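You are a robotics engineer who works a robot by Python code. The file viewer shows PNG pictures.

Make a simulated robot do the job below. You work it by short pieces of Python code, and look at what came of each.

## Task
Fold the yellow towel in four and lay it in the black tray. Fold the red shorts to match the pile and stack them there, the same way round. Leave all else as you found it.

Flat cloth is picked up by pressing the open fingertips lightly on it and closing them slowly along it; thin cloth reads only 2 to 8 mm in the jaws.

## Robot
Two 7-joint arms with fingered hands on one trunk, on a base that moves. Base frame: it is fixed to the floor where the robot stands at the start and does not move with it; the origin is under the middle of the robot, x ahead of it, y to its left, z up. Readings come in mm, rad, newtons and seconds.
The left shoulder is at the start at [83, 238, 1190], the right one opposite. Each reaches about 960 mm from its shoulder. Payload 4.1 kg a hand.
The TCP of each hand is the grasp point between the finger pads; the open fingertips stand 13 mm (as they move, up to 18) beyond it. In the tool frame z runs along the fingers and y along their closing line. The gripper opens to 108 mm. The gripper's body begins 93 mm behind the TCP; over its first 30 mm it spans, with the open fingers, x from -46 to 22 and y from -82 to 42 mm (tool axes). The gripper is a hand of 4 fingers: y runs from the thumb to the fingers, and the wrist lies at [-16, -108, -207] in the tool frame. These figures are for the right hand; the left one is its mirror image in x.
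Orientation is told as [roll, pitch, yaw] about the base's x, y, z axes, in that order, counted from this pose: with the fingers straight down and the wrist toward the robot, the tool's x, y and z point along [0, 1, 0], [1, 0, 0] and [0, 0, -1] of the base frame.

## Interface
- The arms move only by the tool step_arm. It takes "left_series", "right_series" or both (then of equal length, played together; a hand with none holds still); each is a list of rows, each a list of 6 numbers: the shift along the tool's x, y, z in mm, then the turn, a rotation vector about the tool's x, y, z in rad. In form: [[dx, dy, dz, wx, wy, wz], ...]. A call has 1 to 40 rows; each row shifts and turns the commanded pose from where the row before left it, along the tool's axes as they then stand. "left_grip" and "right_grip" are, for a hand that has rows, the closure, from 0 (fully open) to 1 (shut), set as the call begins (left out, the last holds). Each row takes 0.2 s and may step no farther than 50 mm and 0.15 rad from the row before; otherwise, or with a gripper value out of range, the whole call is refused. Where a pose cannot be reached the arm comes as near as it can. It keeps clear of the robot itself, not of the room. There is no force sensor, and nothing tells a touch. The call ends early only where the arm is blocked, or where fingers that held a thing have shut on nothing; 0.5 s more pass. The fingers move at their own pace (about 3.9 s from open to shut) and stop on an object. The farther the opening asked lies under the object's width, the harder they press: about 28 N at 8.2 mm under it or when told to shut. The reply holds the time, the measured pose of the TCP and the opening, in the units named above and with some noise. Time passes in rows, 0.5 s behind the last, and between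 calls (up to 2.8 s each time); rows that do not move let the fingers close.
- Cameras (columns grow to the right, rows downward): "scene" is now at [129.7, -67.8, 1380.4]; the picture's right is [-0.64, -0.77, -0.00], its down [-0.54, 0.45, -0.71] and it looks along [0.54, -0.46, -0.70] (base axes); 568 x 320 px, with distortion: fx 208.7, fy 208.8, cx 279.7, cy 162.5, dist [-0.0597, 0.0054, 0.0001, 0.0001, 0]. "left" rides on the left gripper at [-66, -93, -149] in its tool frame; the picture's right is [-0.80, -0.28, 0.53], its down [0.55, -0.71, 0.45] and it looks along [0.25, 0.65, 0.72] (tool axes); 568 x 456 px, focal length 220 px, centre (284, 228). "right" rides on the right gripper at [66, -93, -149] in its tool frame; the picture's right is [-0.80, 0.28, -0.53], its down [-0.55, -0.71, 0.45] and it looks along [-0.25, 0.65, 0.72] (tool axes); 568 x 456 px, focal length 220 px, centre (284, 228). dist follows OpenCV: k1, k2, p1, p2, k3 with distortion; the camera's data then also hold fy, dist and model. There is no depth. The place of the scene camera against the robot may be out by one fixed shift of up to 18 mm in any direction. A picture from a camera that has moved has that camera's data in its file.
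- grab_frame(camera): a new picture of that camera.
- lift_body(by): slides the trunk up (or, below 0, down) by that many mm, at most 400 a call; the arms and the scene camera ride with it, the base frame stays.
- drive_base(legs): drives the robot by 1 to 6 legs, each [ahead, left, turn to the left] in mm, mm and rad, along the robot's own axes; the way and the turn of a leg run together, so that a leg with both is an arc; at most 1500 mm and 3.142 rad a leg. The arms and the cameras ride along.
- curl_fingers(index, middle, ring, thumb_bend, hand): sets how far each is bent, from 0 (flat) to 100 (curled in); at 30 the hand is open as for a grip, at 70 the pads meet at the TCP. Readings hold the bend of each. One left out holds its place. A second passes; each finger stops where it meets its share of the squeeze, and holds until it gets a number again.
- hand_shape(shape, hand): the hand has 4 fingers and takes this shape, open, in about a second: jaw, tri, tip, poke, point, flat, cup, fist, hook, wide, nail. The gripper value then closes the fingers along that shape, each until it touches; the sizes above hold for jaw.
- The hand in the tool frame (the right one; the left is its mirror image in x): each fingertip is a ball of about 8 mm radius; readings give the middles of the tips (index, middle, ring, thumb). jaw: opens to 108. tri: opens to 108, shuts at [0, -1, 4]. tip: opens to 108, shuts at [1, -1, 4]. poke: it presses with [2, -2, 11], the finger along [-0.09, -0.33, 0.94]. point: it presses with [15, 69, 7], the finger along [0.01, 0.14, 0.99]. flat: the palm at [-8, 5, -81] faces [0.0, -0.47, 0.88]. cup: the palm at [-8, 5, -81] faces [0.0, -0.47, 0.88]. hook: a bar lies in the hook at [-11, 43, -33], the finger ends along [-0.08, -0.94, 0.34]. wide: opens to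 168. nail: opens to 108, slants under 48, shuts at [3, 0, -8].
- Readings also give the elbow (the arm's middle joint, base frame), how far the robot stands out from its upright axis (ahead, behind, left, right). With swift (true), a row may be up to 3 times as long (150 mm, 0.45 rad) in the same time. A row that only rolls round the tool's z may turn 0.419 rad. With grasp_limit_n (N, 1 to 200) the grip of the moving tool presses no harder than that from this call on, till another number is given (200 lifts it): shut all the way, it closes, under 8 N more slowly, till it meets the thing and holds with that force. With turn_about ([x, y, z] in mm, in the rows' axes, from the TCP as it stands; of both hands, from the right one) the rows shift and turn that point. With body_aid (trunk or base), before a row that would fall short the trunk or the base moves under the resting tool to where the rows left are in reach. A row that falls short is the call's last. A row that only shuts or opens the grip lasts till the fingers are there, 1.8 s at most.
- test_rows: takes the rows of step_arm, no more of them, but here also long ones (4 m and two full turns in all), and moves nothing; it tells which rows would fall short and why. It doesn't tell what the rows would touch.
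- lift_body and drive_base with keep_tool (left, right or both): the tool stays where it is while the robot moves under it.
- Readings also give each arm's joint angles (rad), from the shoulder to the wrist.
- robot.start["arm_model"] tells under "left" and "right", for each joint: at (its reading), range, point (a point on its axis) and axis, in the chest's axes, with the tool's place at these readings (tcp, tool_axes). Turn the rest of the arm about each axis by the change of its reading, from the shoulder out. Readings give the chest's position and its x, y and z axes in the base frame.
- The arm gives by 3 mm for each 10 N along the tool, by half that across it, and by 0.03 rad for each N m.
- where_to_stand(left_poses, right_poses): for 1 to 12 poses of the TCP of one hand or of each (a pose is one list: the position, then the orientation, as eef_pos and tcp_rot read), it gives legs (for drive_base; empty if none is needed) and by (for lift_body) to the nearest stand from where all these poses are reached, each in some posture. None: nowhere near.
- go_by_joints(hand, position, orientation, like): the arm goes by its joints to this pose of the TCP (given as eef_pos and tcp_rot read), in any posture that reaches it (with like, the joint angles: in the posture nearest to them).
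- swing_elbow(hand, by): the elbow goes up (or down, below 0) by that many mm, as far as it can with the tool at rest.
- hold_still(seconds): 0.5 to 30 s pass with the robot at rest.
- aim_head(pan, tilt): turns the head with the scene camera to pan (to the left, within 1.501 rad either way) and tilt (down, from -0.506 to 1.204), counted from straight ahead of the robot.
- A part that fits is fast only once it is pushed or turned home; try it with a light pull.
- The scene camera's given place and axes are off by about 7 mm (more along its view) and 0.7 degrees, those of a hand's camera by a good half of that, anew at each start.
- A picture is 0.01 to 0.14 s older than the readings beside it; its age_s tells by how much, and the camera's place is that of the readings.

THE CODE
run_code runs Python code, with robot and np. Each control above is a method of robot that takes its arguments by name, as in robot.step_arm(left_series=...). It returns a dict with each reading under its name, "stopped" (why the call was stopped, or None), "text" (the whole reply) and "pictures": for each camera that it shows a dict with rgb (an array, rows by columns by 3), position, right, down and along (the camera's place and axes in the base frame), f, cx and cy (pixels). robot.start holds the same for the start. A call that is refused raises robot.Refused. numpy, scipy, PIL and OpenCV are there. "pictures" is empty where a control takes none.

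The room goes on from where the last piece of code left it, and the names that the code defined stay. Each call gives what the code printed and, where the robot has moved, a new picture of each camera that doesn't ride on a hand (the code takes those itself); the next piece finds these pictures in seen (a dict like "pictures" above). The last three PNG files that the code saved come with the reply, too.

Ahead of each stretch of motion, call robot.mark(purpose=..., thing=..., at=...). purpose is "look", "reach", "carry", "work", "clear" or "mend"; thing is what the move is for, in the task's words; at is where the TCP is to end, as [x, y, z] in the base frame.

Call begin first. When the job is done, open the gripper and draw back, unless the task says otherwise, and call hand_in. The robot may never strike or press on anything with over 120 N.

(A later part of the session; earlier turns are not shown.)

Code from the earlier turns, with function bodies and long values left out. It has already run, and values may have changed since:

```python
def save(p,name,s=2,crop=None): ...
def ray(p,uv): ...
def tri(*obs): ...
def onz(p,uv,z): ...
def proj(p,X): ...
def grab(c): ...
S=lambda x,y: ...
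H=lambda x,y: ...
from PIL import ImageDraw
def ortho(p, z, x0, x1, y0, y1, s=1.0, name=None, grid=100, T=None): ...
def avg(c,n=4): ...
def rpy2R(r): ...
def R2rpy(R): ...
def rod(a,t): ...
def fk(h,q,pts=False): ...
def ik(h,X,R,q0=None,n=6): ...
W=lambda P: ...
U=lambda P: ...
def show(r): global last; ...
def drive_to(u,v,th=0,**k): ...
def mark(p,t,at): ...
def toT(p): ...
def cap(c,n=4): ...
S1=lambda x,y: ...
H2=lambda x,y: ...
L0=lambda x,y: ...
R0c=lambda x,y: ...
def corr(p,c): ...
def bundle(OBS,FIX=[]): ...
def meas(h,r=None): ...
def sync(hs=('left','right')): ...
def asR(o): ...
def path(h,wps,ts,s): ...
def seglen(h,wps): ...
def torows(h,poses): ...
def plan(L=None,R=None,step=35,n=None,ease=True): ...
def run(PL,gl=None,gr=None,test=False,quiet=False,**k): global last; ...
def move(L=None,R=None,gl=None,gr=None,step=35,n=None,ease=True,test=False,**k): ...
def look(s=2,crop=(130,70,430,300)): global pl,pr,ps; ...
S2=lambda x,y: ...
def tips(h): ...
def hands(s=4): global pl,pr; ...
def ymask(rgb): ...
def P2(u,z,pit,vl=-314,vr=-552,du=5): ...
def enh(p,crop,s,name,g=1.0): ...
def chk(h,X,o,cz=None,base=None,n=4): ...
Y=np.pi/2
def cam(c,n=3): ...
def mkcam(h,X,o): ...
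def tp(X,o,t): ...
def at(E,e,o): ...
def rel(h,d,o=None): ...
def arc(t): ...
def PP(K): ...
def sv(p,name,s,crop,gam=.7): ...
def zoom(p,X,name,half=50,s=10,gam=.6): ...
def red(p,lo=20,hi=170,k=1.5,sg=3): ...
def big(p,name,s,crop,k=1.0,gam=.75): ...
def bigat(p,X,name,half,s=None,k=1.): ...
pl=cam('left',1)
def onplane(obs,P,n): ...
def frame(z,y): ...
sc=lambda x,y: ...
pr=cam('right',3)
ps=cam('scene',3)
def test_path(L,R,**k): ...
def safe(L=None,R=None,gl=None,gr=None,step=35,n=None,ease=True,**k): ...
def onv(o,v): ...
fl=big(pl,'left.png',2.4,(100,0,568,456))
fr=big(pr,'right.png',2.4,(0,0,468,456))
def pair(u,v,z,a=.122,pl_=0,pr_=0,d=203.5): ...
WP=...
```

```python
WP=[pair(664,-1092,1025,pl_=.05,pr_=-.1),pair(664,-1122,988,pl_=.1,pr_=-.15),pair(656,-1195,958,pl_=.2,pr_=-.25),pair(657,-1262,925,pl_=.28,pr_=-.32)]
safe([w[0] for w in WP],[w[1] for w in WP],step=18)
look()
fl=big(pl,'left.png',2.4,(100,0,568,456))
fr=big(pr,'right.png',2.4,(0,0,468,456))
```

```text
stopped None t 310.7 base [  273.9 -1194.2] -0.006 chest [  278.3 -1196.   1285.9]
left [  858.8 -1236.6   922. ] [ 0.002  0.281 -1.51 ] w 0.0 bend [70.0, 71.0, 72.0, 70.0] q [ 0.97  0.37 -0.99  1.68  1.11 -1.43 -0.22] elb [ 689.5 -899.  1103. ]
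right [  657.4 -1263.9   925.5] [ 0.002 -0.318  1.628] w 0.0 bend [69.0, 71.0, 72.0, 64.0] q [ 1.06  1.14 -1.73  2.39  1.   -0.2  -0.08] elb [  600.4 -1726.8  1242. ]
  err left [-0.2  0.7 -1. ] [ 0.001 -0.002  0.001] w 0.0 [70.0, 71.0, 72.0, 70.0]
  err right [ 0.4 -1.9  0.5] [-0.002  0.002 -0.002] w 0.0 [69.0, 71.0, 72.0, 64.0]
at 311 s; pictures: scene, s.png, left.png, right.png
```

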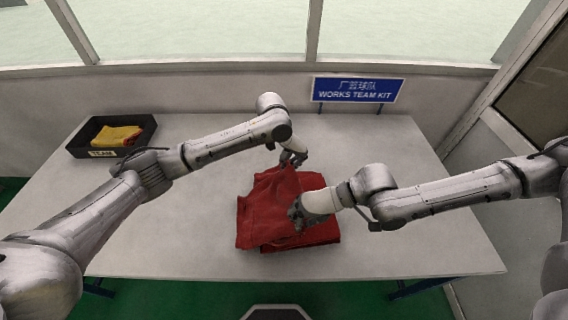

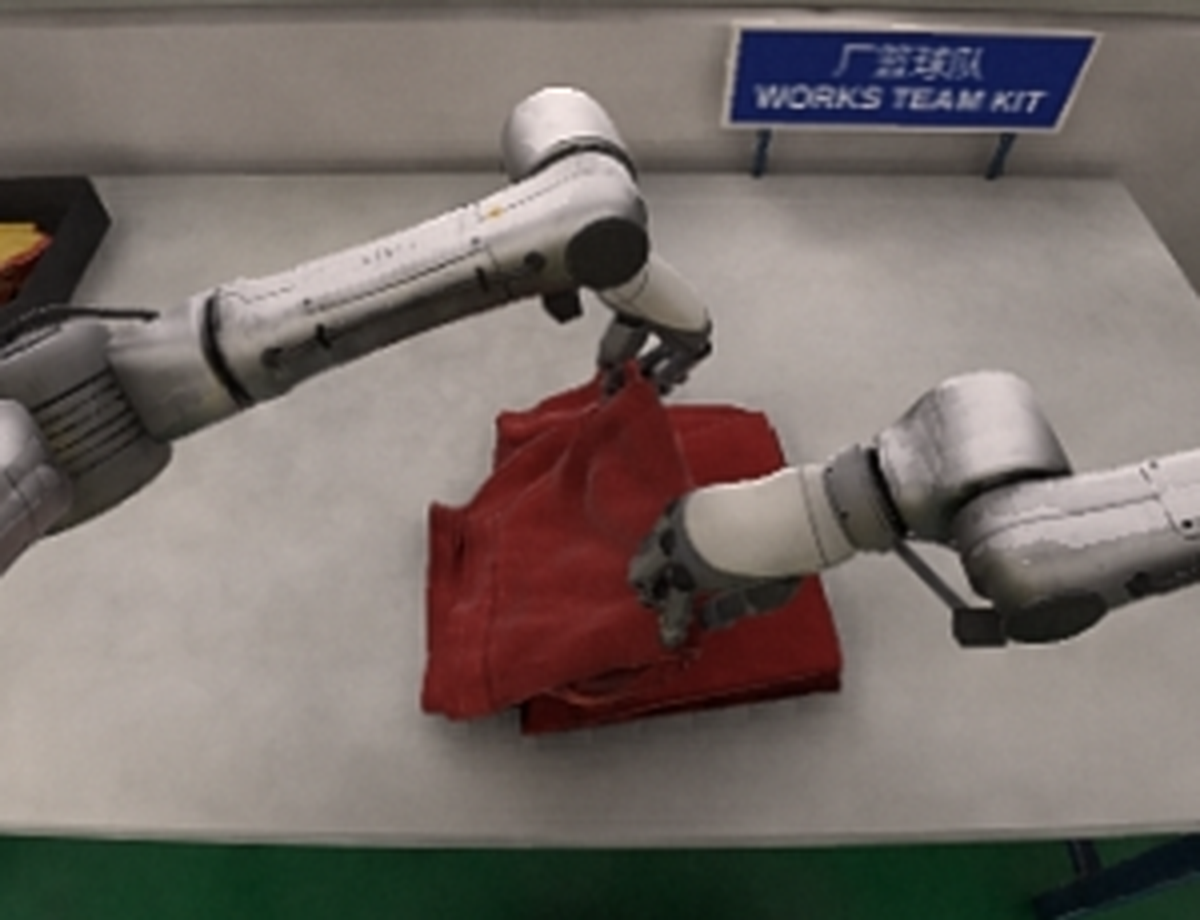

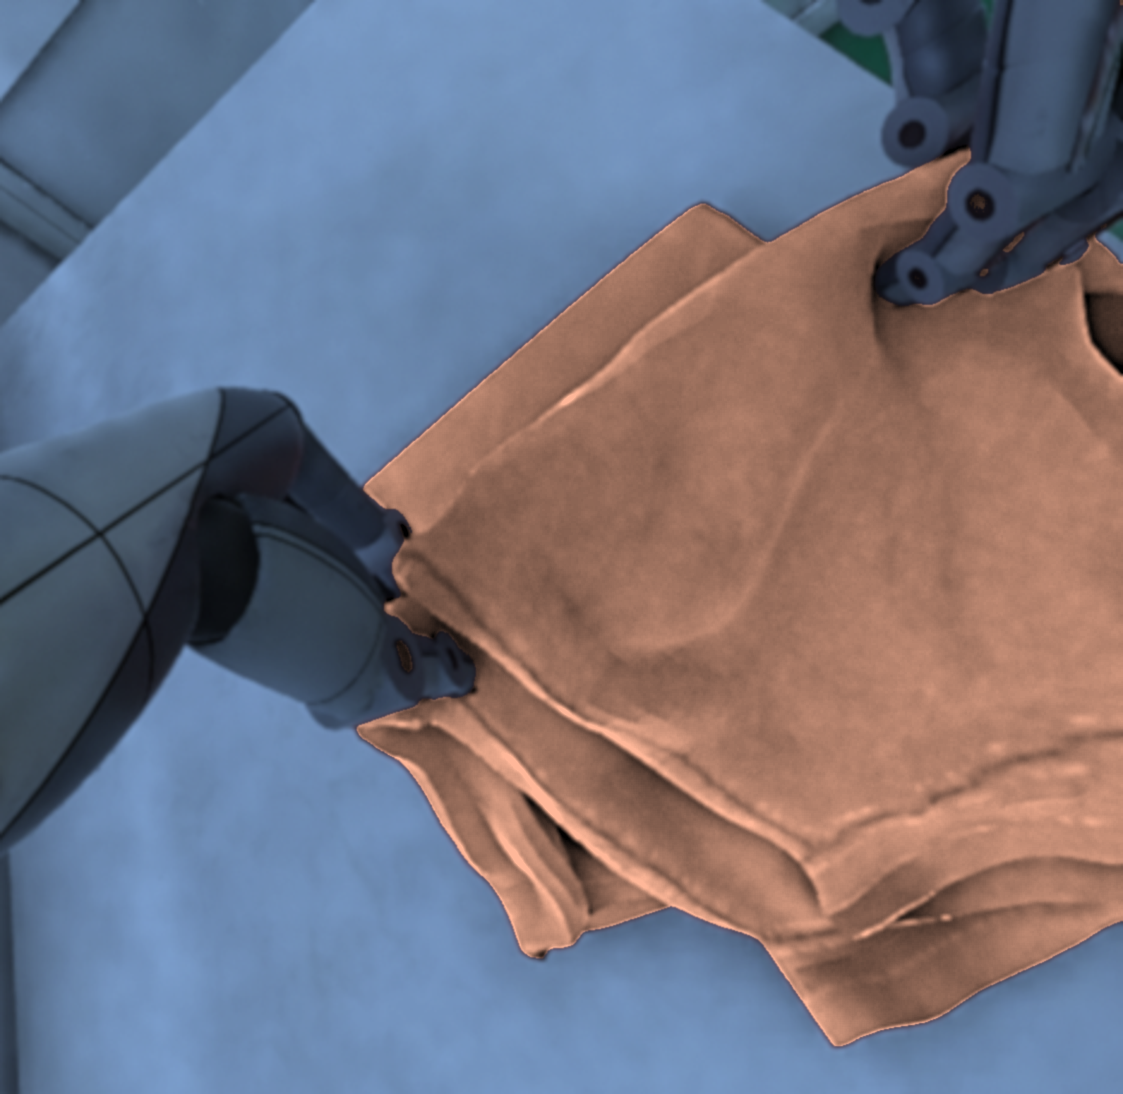

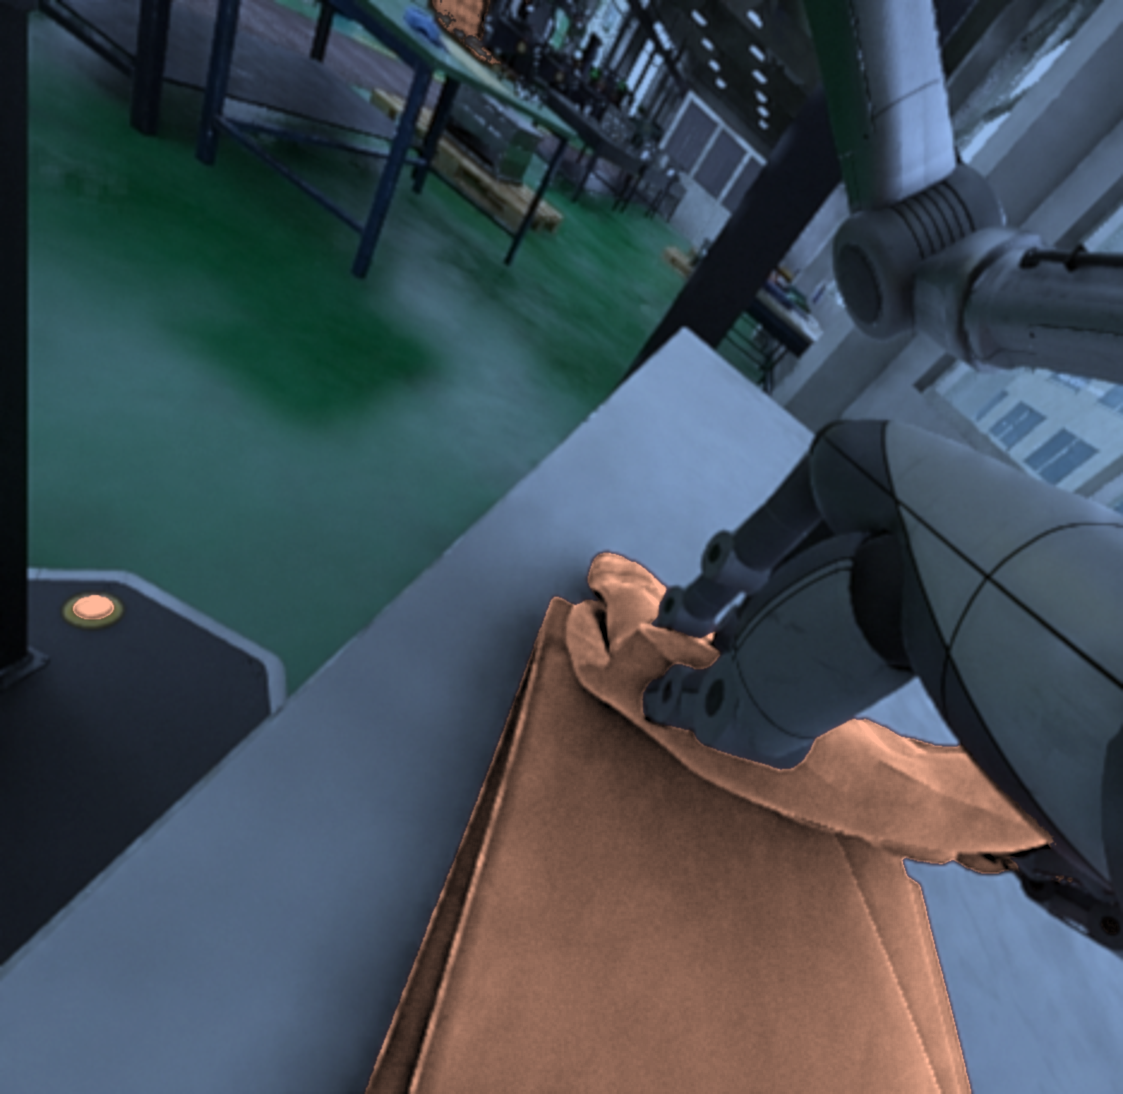

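```python
PILE=np.array([(622,-1150),(808,-1128),(815,-1165),(838,-1193),(925,-1193),(918,-1380),(658,-1408),(622,-1150)],float)
def top(z=835,name='s.png'):
    x1,y1,s=1050,-950,2.2
    im=ortho(red(ps,k=1),z,530,x1,-1520,y1,s,None,50);d=ImageDraw.Draw(im)
    d.line([((y1-b)*s,(x1-a)*s) for a,b in PILE],fill=(0,255,0),width=1);im.save(name)
top()
f1=big(pr,'right.png',6,(210,220,450,400))
```

```text
at 311 s; pictures: s.png, right.png
```

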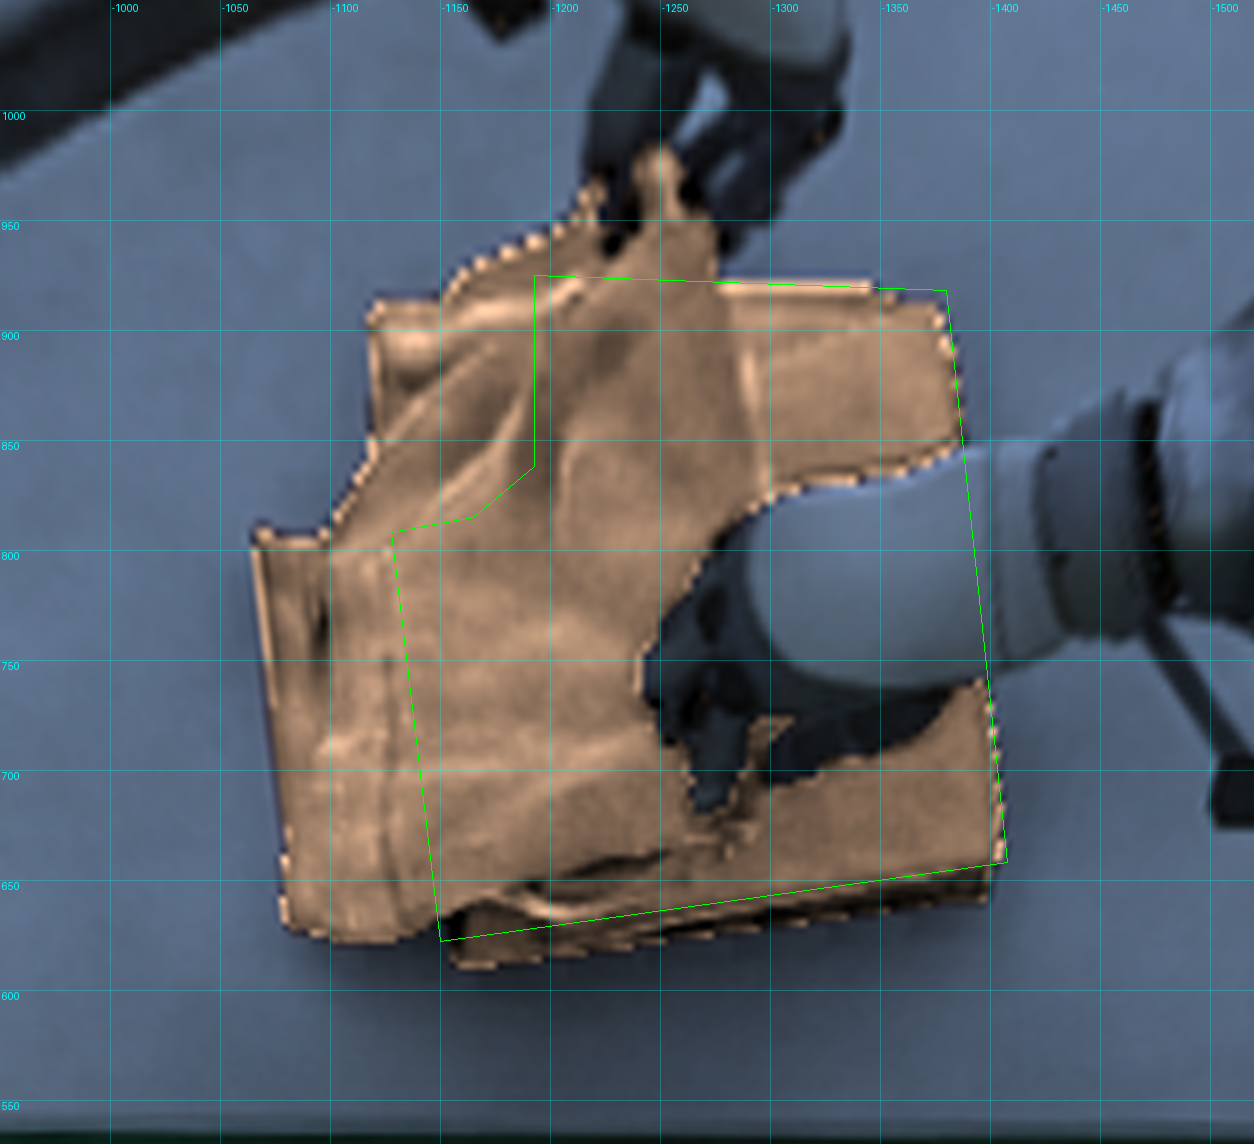

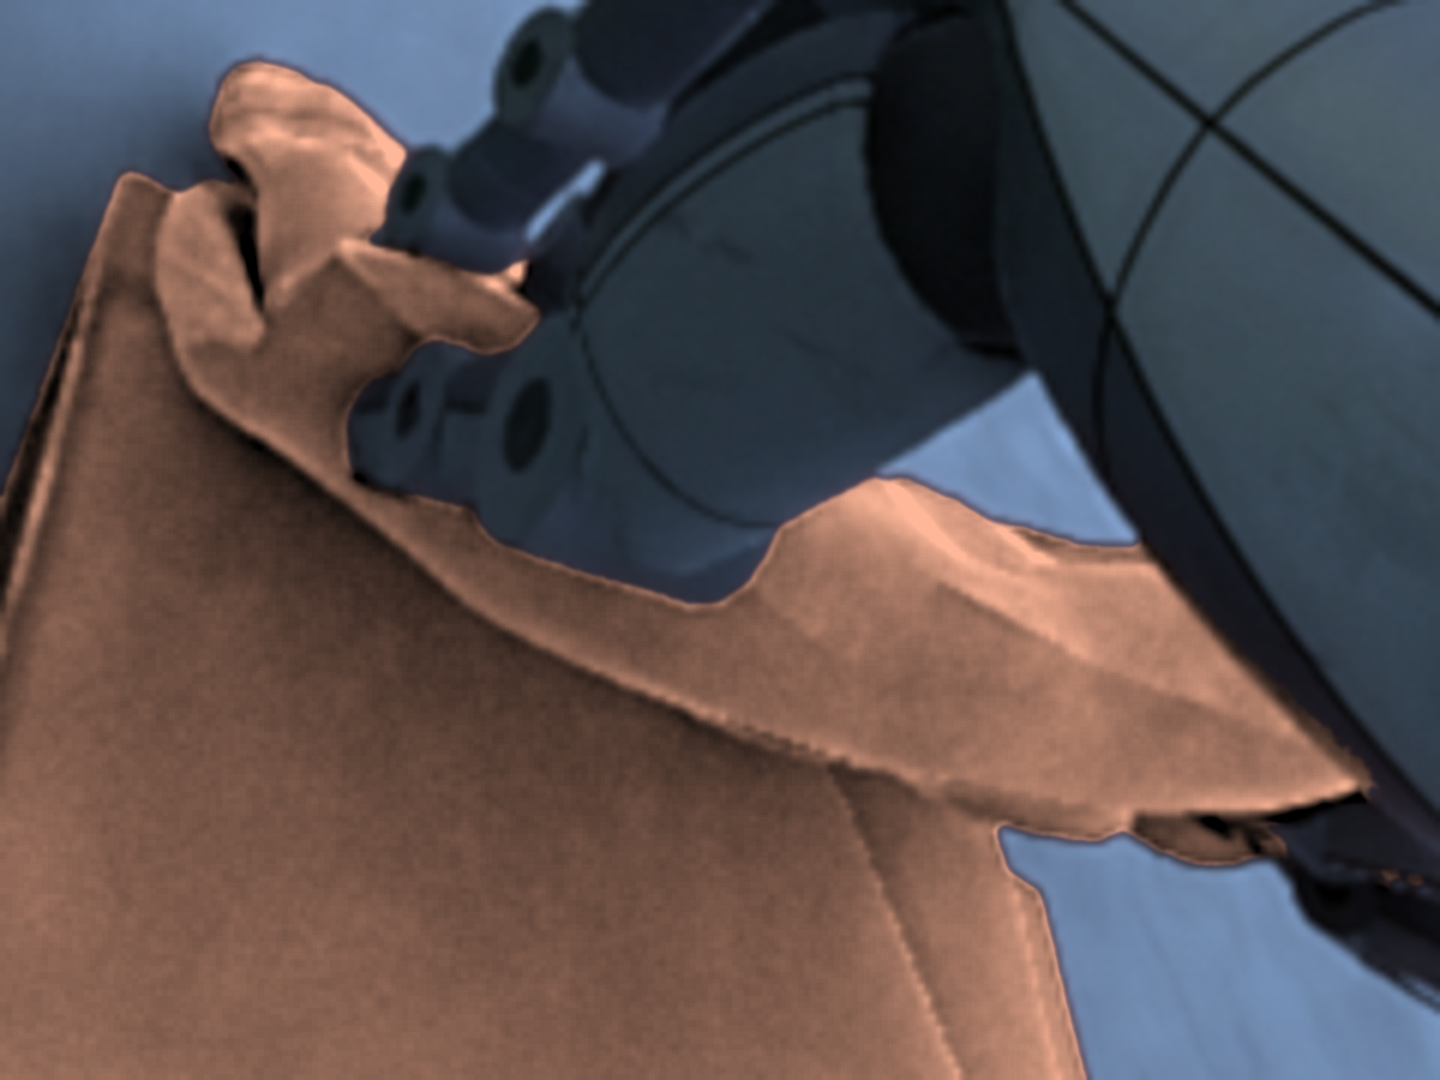

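```python
WP=[pair(667,-1325,885,pl_=.38,pr_=-.42),pair(675,-1366,851,a=.11,pl_=.5,pr_=-.52)]
safe([w[0] for w in WP],[w[1] for w in WP],step=18)
look();top(840)
fl=big(pl,'left.png',2.4,(100,0,568,456))
fr=big(pr,'right.png',2.4,(0,0,468,456))
```

```text
stopped None t 313.2 base [  273.9 -1194.2] -0.006 chest [  278.1 -1196.8  1288.3]
left [  877.6 -1342.4   848.6] [ 0.005  0.501 -1.515] w 0.0 bend [70.0, 71.0, 72.0, 70.0] q [ 1.16 -0.03 -1.19  1.02  1.09 -1.34 -0.3 ] elb [  690.2 -1067.8  1131. ]
right [  674.8 -1367.3   852.4] [ 0.    -0.518  1.619] w 0.0 bend [69.0, 71.0, 71.0, 64.0] q [ 1.2   1.14 -2.3   1.99  0.67  0.6   0.04] elb [  609.  -1722.9  1269. ]
  err left [ 0.3  1.3 -0.4] [ 0.001 -0.004  0.005] w 0.0 [70.0, 71.0, 72.0, 70.0]
  err right [-0.2 -1.3  1.4] [-0.002 -0.     0.001] w 0.0 [69.0, 71.0, 71.0, 64.0]
at 318 s; pictures: scene, s.png, left.png, right.png
```

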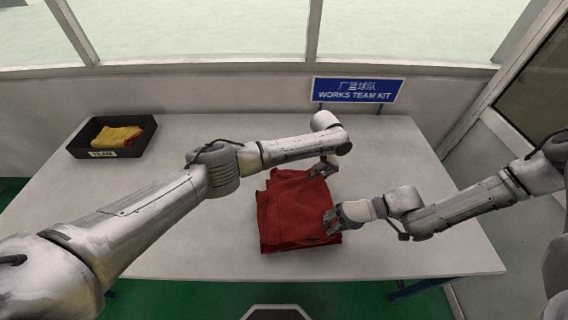

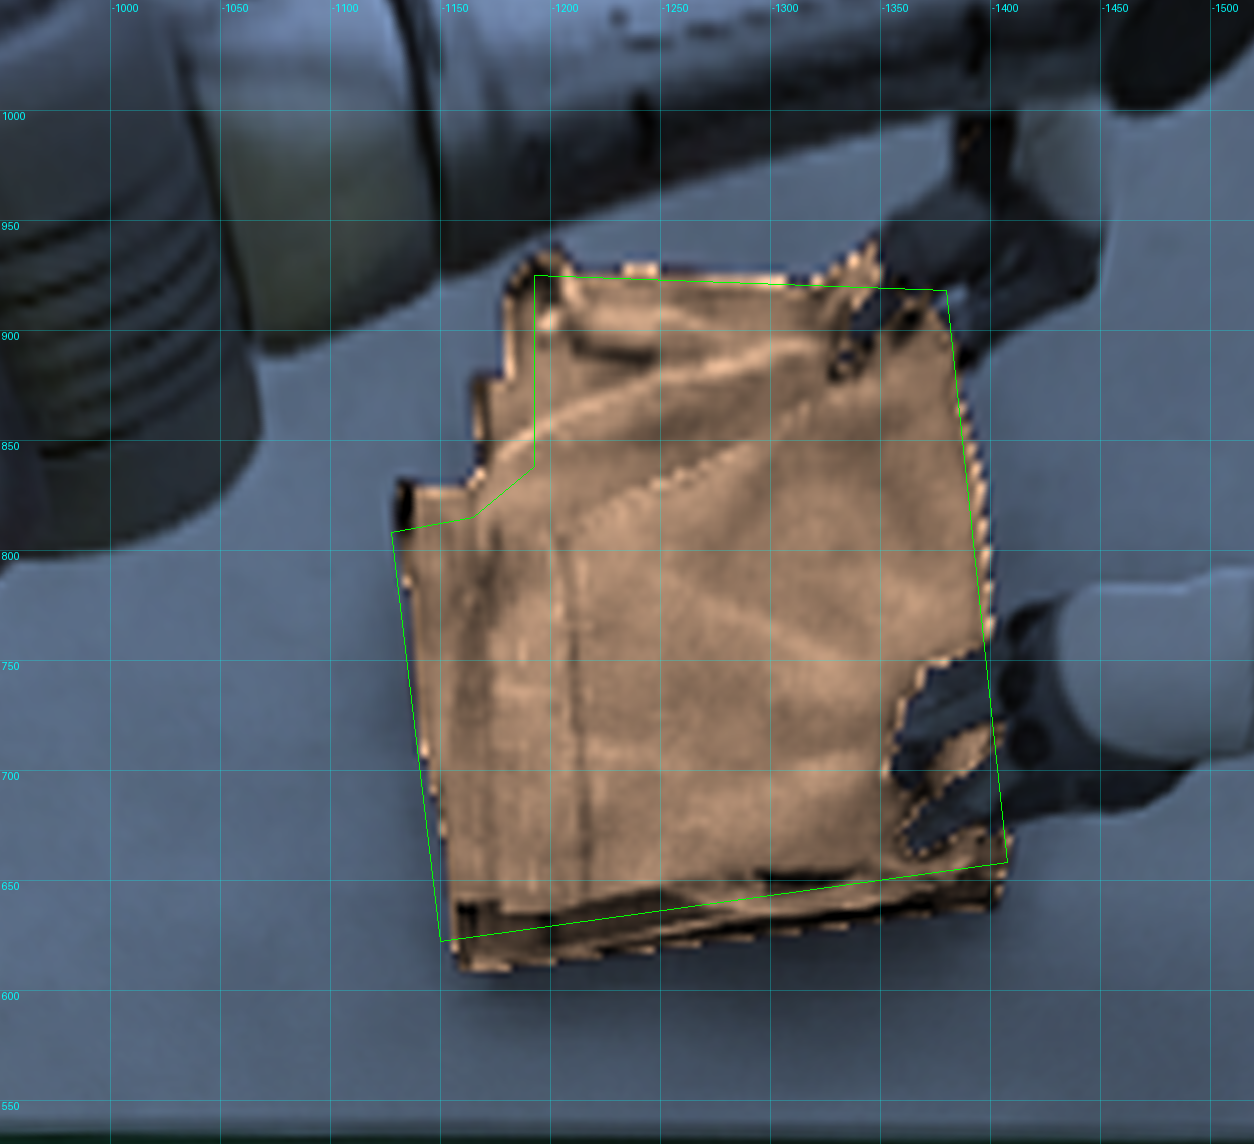

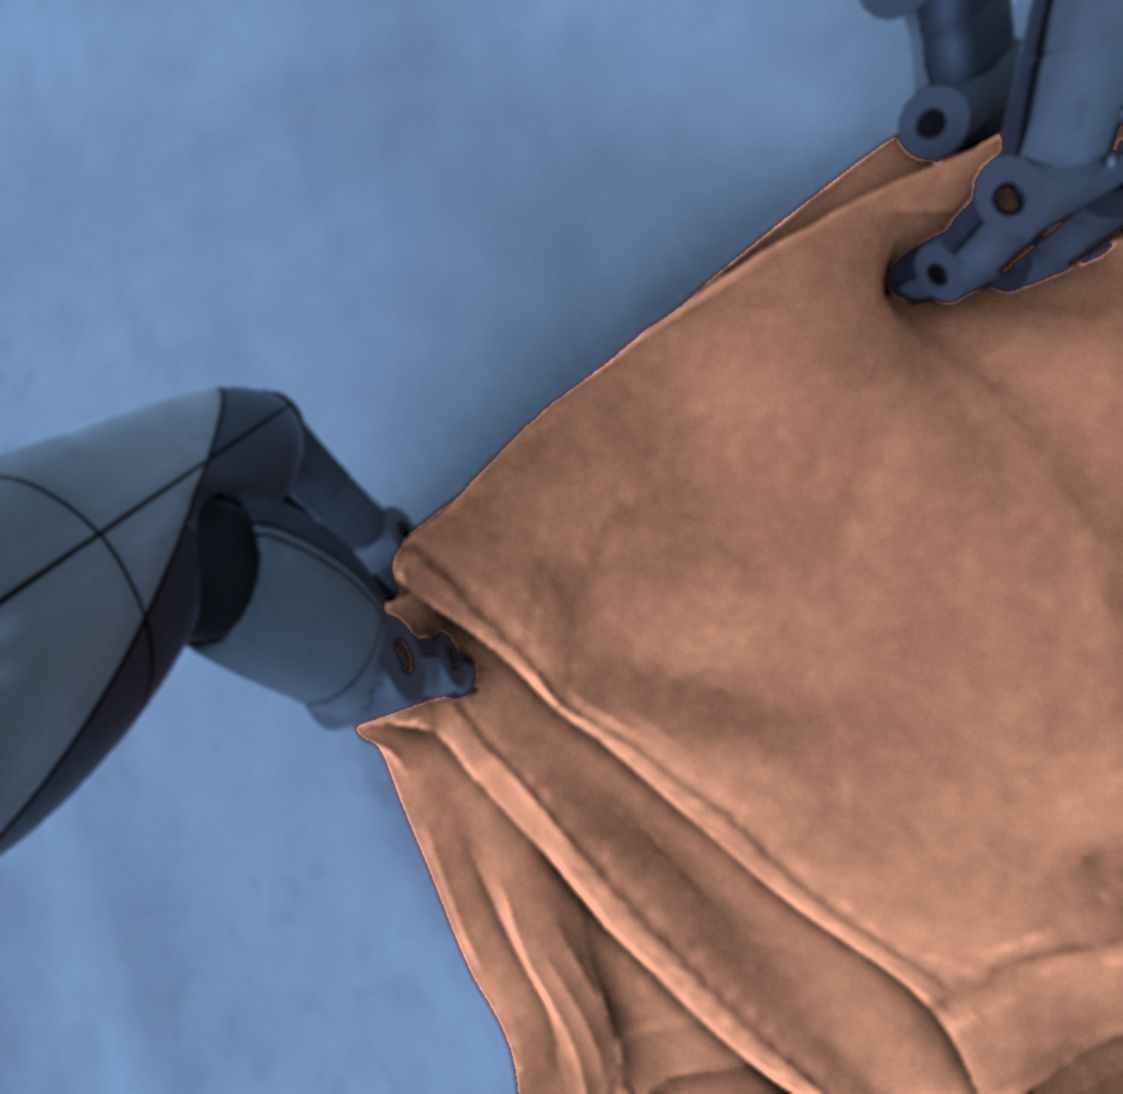

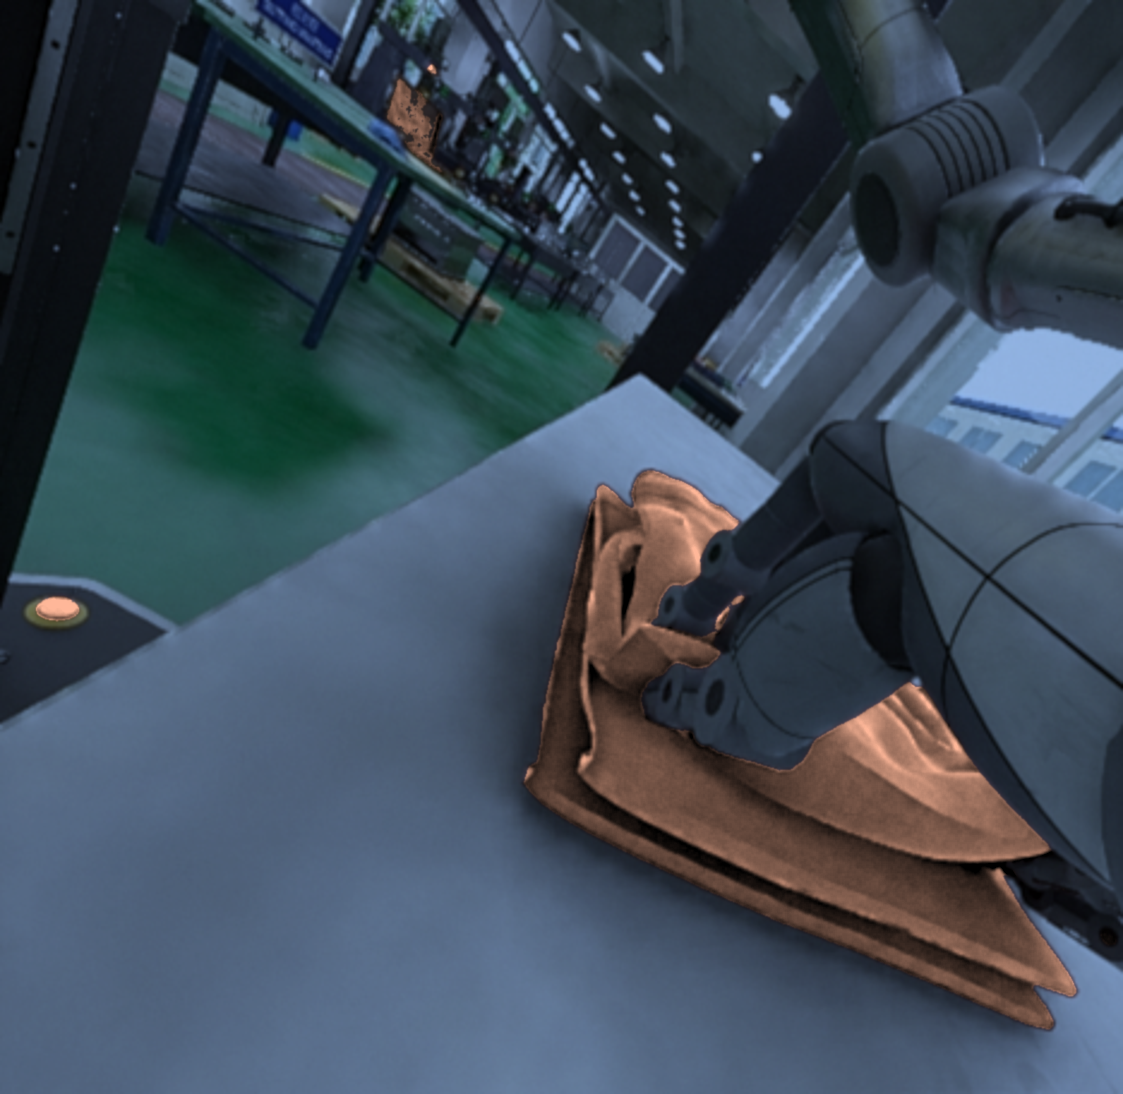

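```python
mark('clear','red shorts',[680,-1450,930])
w=pair(677,-1382,852,a=.11,pl_=.45,pr_=-.45)
safe([w[0]],[w[1]],n=6,gl=.58,gr=.58,quiet=True)
WP=[pair(682,-1428,860,a=.11,pl_=.25,pr_=-.35),pair(680,-1432,930,a=.11,pl_=.15,pr_=-.3)]
safe([w[0] for w in WP],[w[1] for w in WP],step=20)
look();top(842)
fl=big(pl,'left.png',2.4,(100,0,568,456))
fr=big(pr,'right.png',2.4,(0,0,468,456))
```

```text
err left [-0.2  0.8 -0.5] [0.002 0.002 0.003] w 45.3 [53.0, 53.0, 53.0, 53.0]
  err right [1.  0.5 0.8] [ 0.    -0.003  0.002] w 45.9 [53.0, 53.0, 53.0, 53.0]
stopped None t 322.6 base [  273.9 -1194.2] -0.006 chest [  278.1 -1197.9  1285.4]
left [  882.1 -1408.9   927.9] [ 0.005  0.153 -1.522] w 45.3 bend [53.0, 53.0, 53.0, 53.0] q [ 1.34  0.13 -1.33  1.25  1.41 -0.97 -0.19] elb [  729.4 -1029.5  1201. ]
right [  680.3 -1431.8   930. ] [-0.002 -0.3    1.617] w 45.9 bend [53.0, 53.0, 53.0, 53.0] q [ 1.34  1.42 -2.24  2.08  0.05  0.48  0.68] elb [  541.3 -1767.2  1341. ]
  err left [-0.2  0.8 -0.1] [ 0.003 -0.005 -0.   ] w 45.3 [53.0, 53.0, 53.0, 53.0]
  err right [ 0.3  0.2 -0. ] [ 0.    -0.002 -0.002] w 45.9 [53.0, 53.0, 53.0, 53.0]
at 323 s; pictures: scene, s.png, left.png, right.png
```

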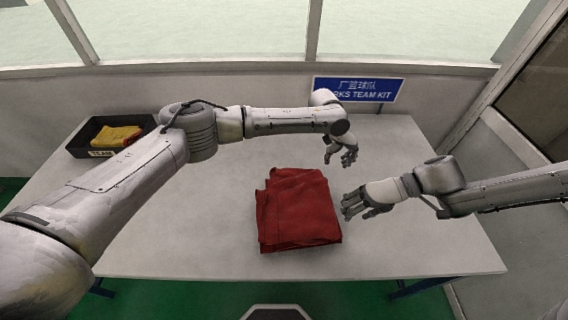

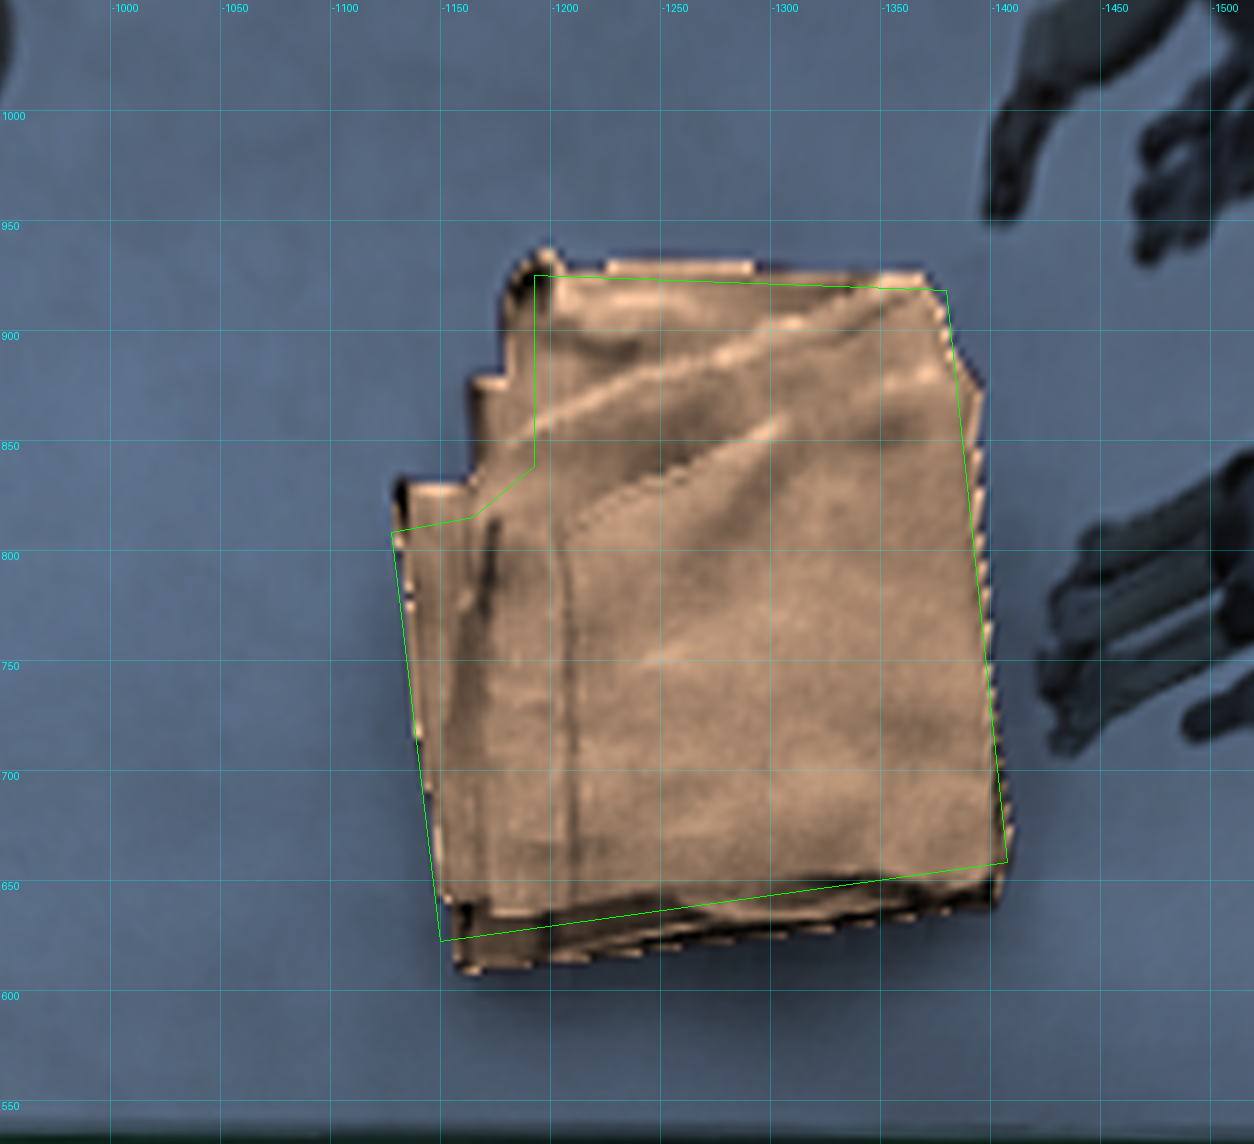

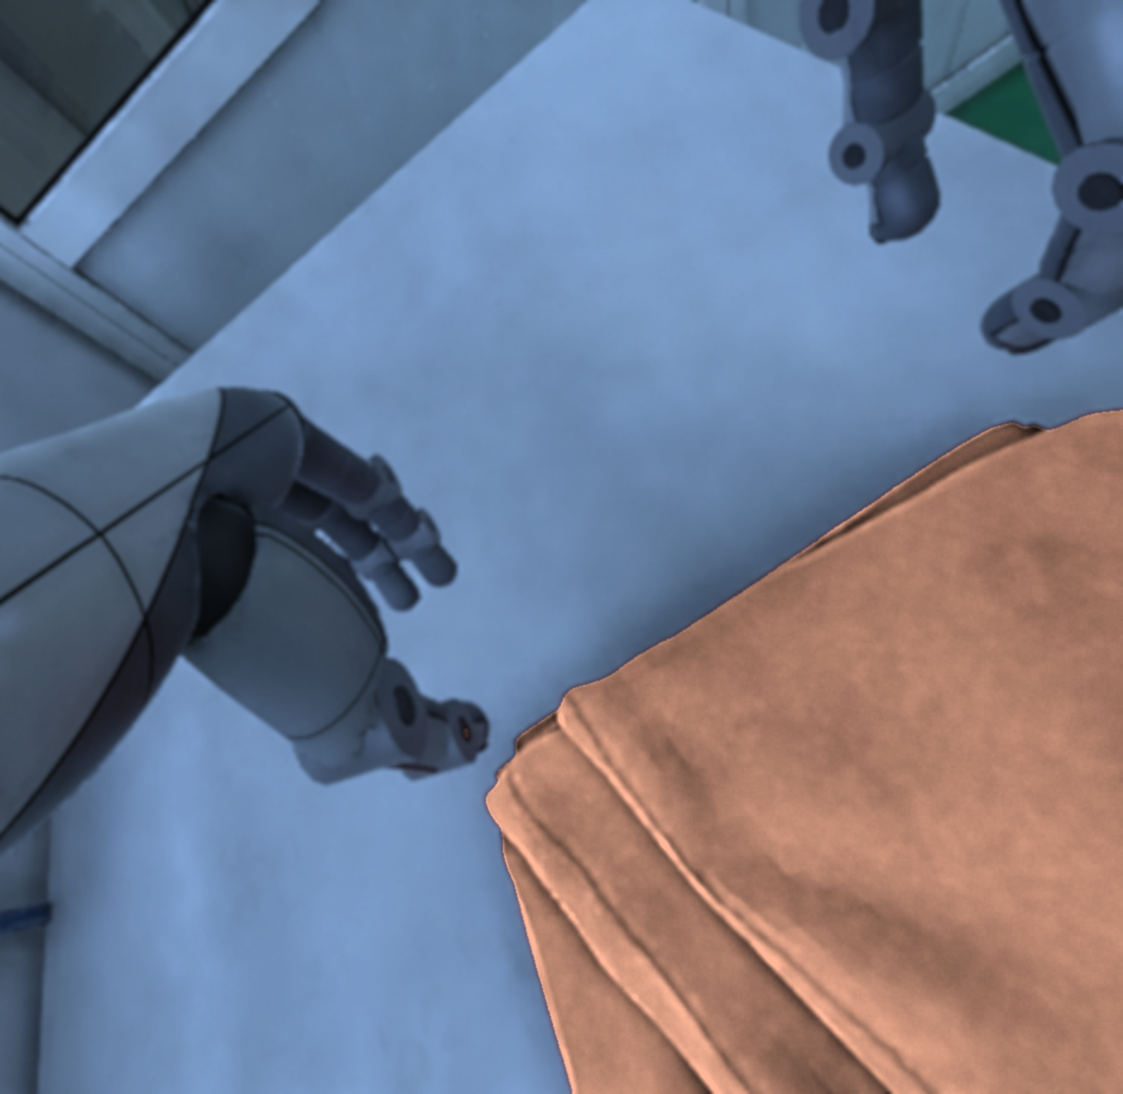

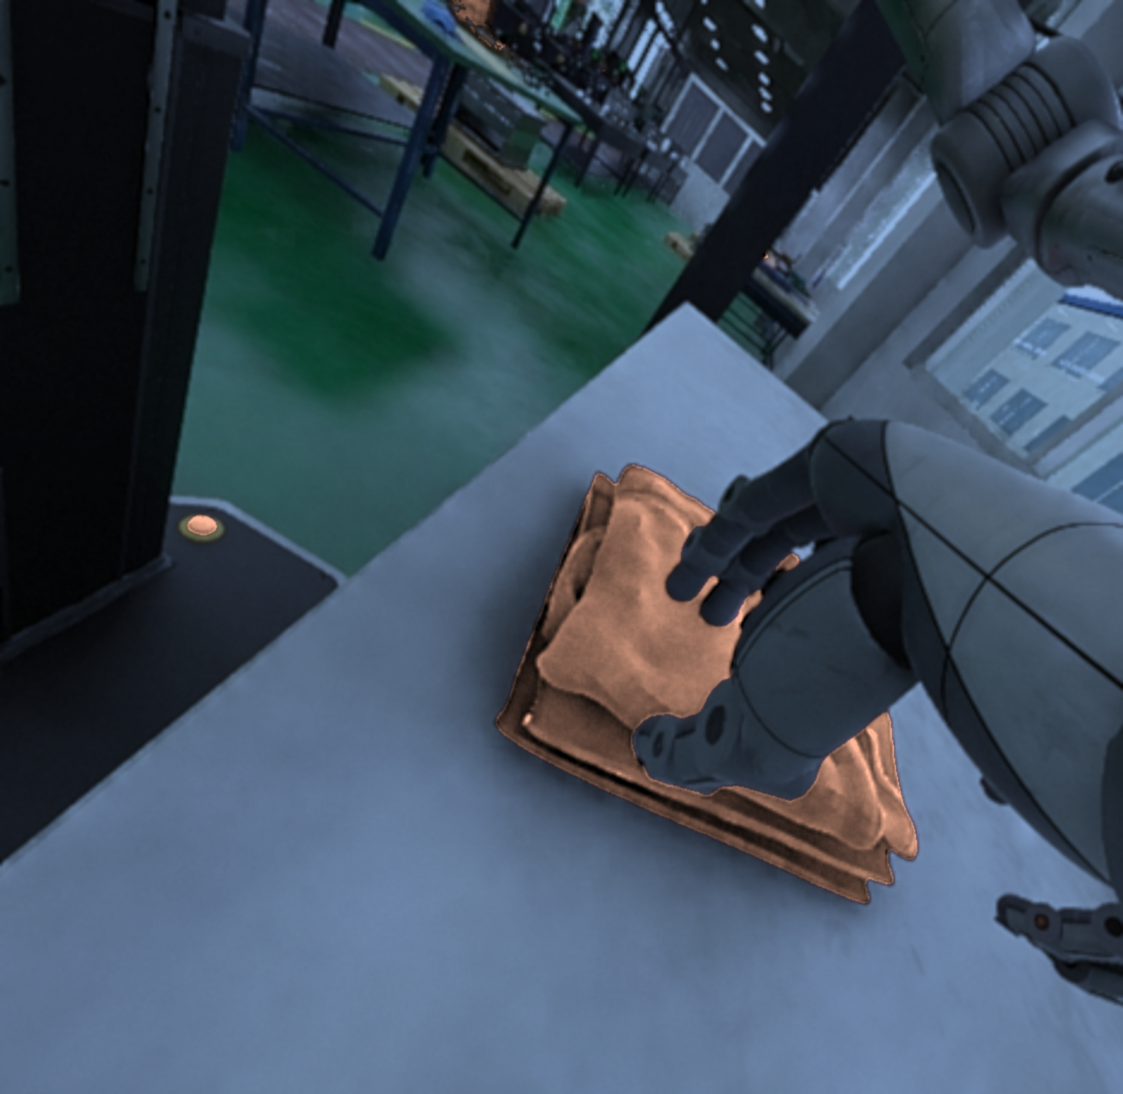

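```python
mark('clear','red shorts',[860,-1080,940])
safe(L=[([880,-1290,975],[0,0,-1.5]),([870,-1090,935],[0,-.2,-1.4])],R=[([680,-1470,950],[0,-.3,1.3]),([690,-1520,960],[0,-.3,.9])],gl=0,gr=0,step=35)
look();top(842)
fl=big(pl,'left.png',3.2,(200,60,568,400))
fr=big(pr,'right.png',3,(60,100,468,400))
```

```text
stopped None t 326.3 base [  273.9 -1194.2] -0.006 chest [  277.  -1196.   1285.2]
left [  869.  -1089.4   934.5] [-0.002 -0.197 -1.404] w 104.4 bend [31.0, 30.0, 30.0, 31.0] q [ 0.91  0.97 -1.09  1.89  1.63 -0.71 -0.53] elb [ 621.3 -699.  1181. ]
right [  690.  -1519.8   960.8] [-0.    -0.302  0.906] w 105.3 bend [30.0, 30.0, 30.0, 31.0] q [-0.08  1.7  -0.65  2.4   0.98 -0.05  0.1 ] elb [  356.4 -1816.7  1314. ]
  err left [-1.   0.6 -0.5] [ 0.003  0.002 -0.004] w 104.4 [31.0, 30.0, 30.0, 31.0]
  err right [-0.   0.2  0.8] [ 0.002 -0.001  0.005] w 105.3 [30.0, 30.0, 30.0, 31.0]
at 326 s; pictures: scene, s.png, left.png, right.png
```

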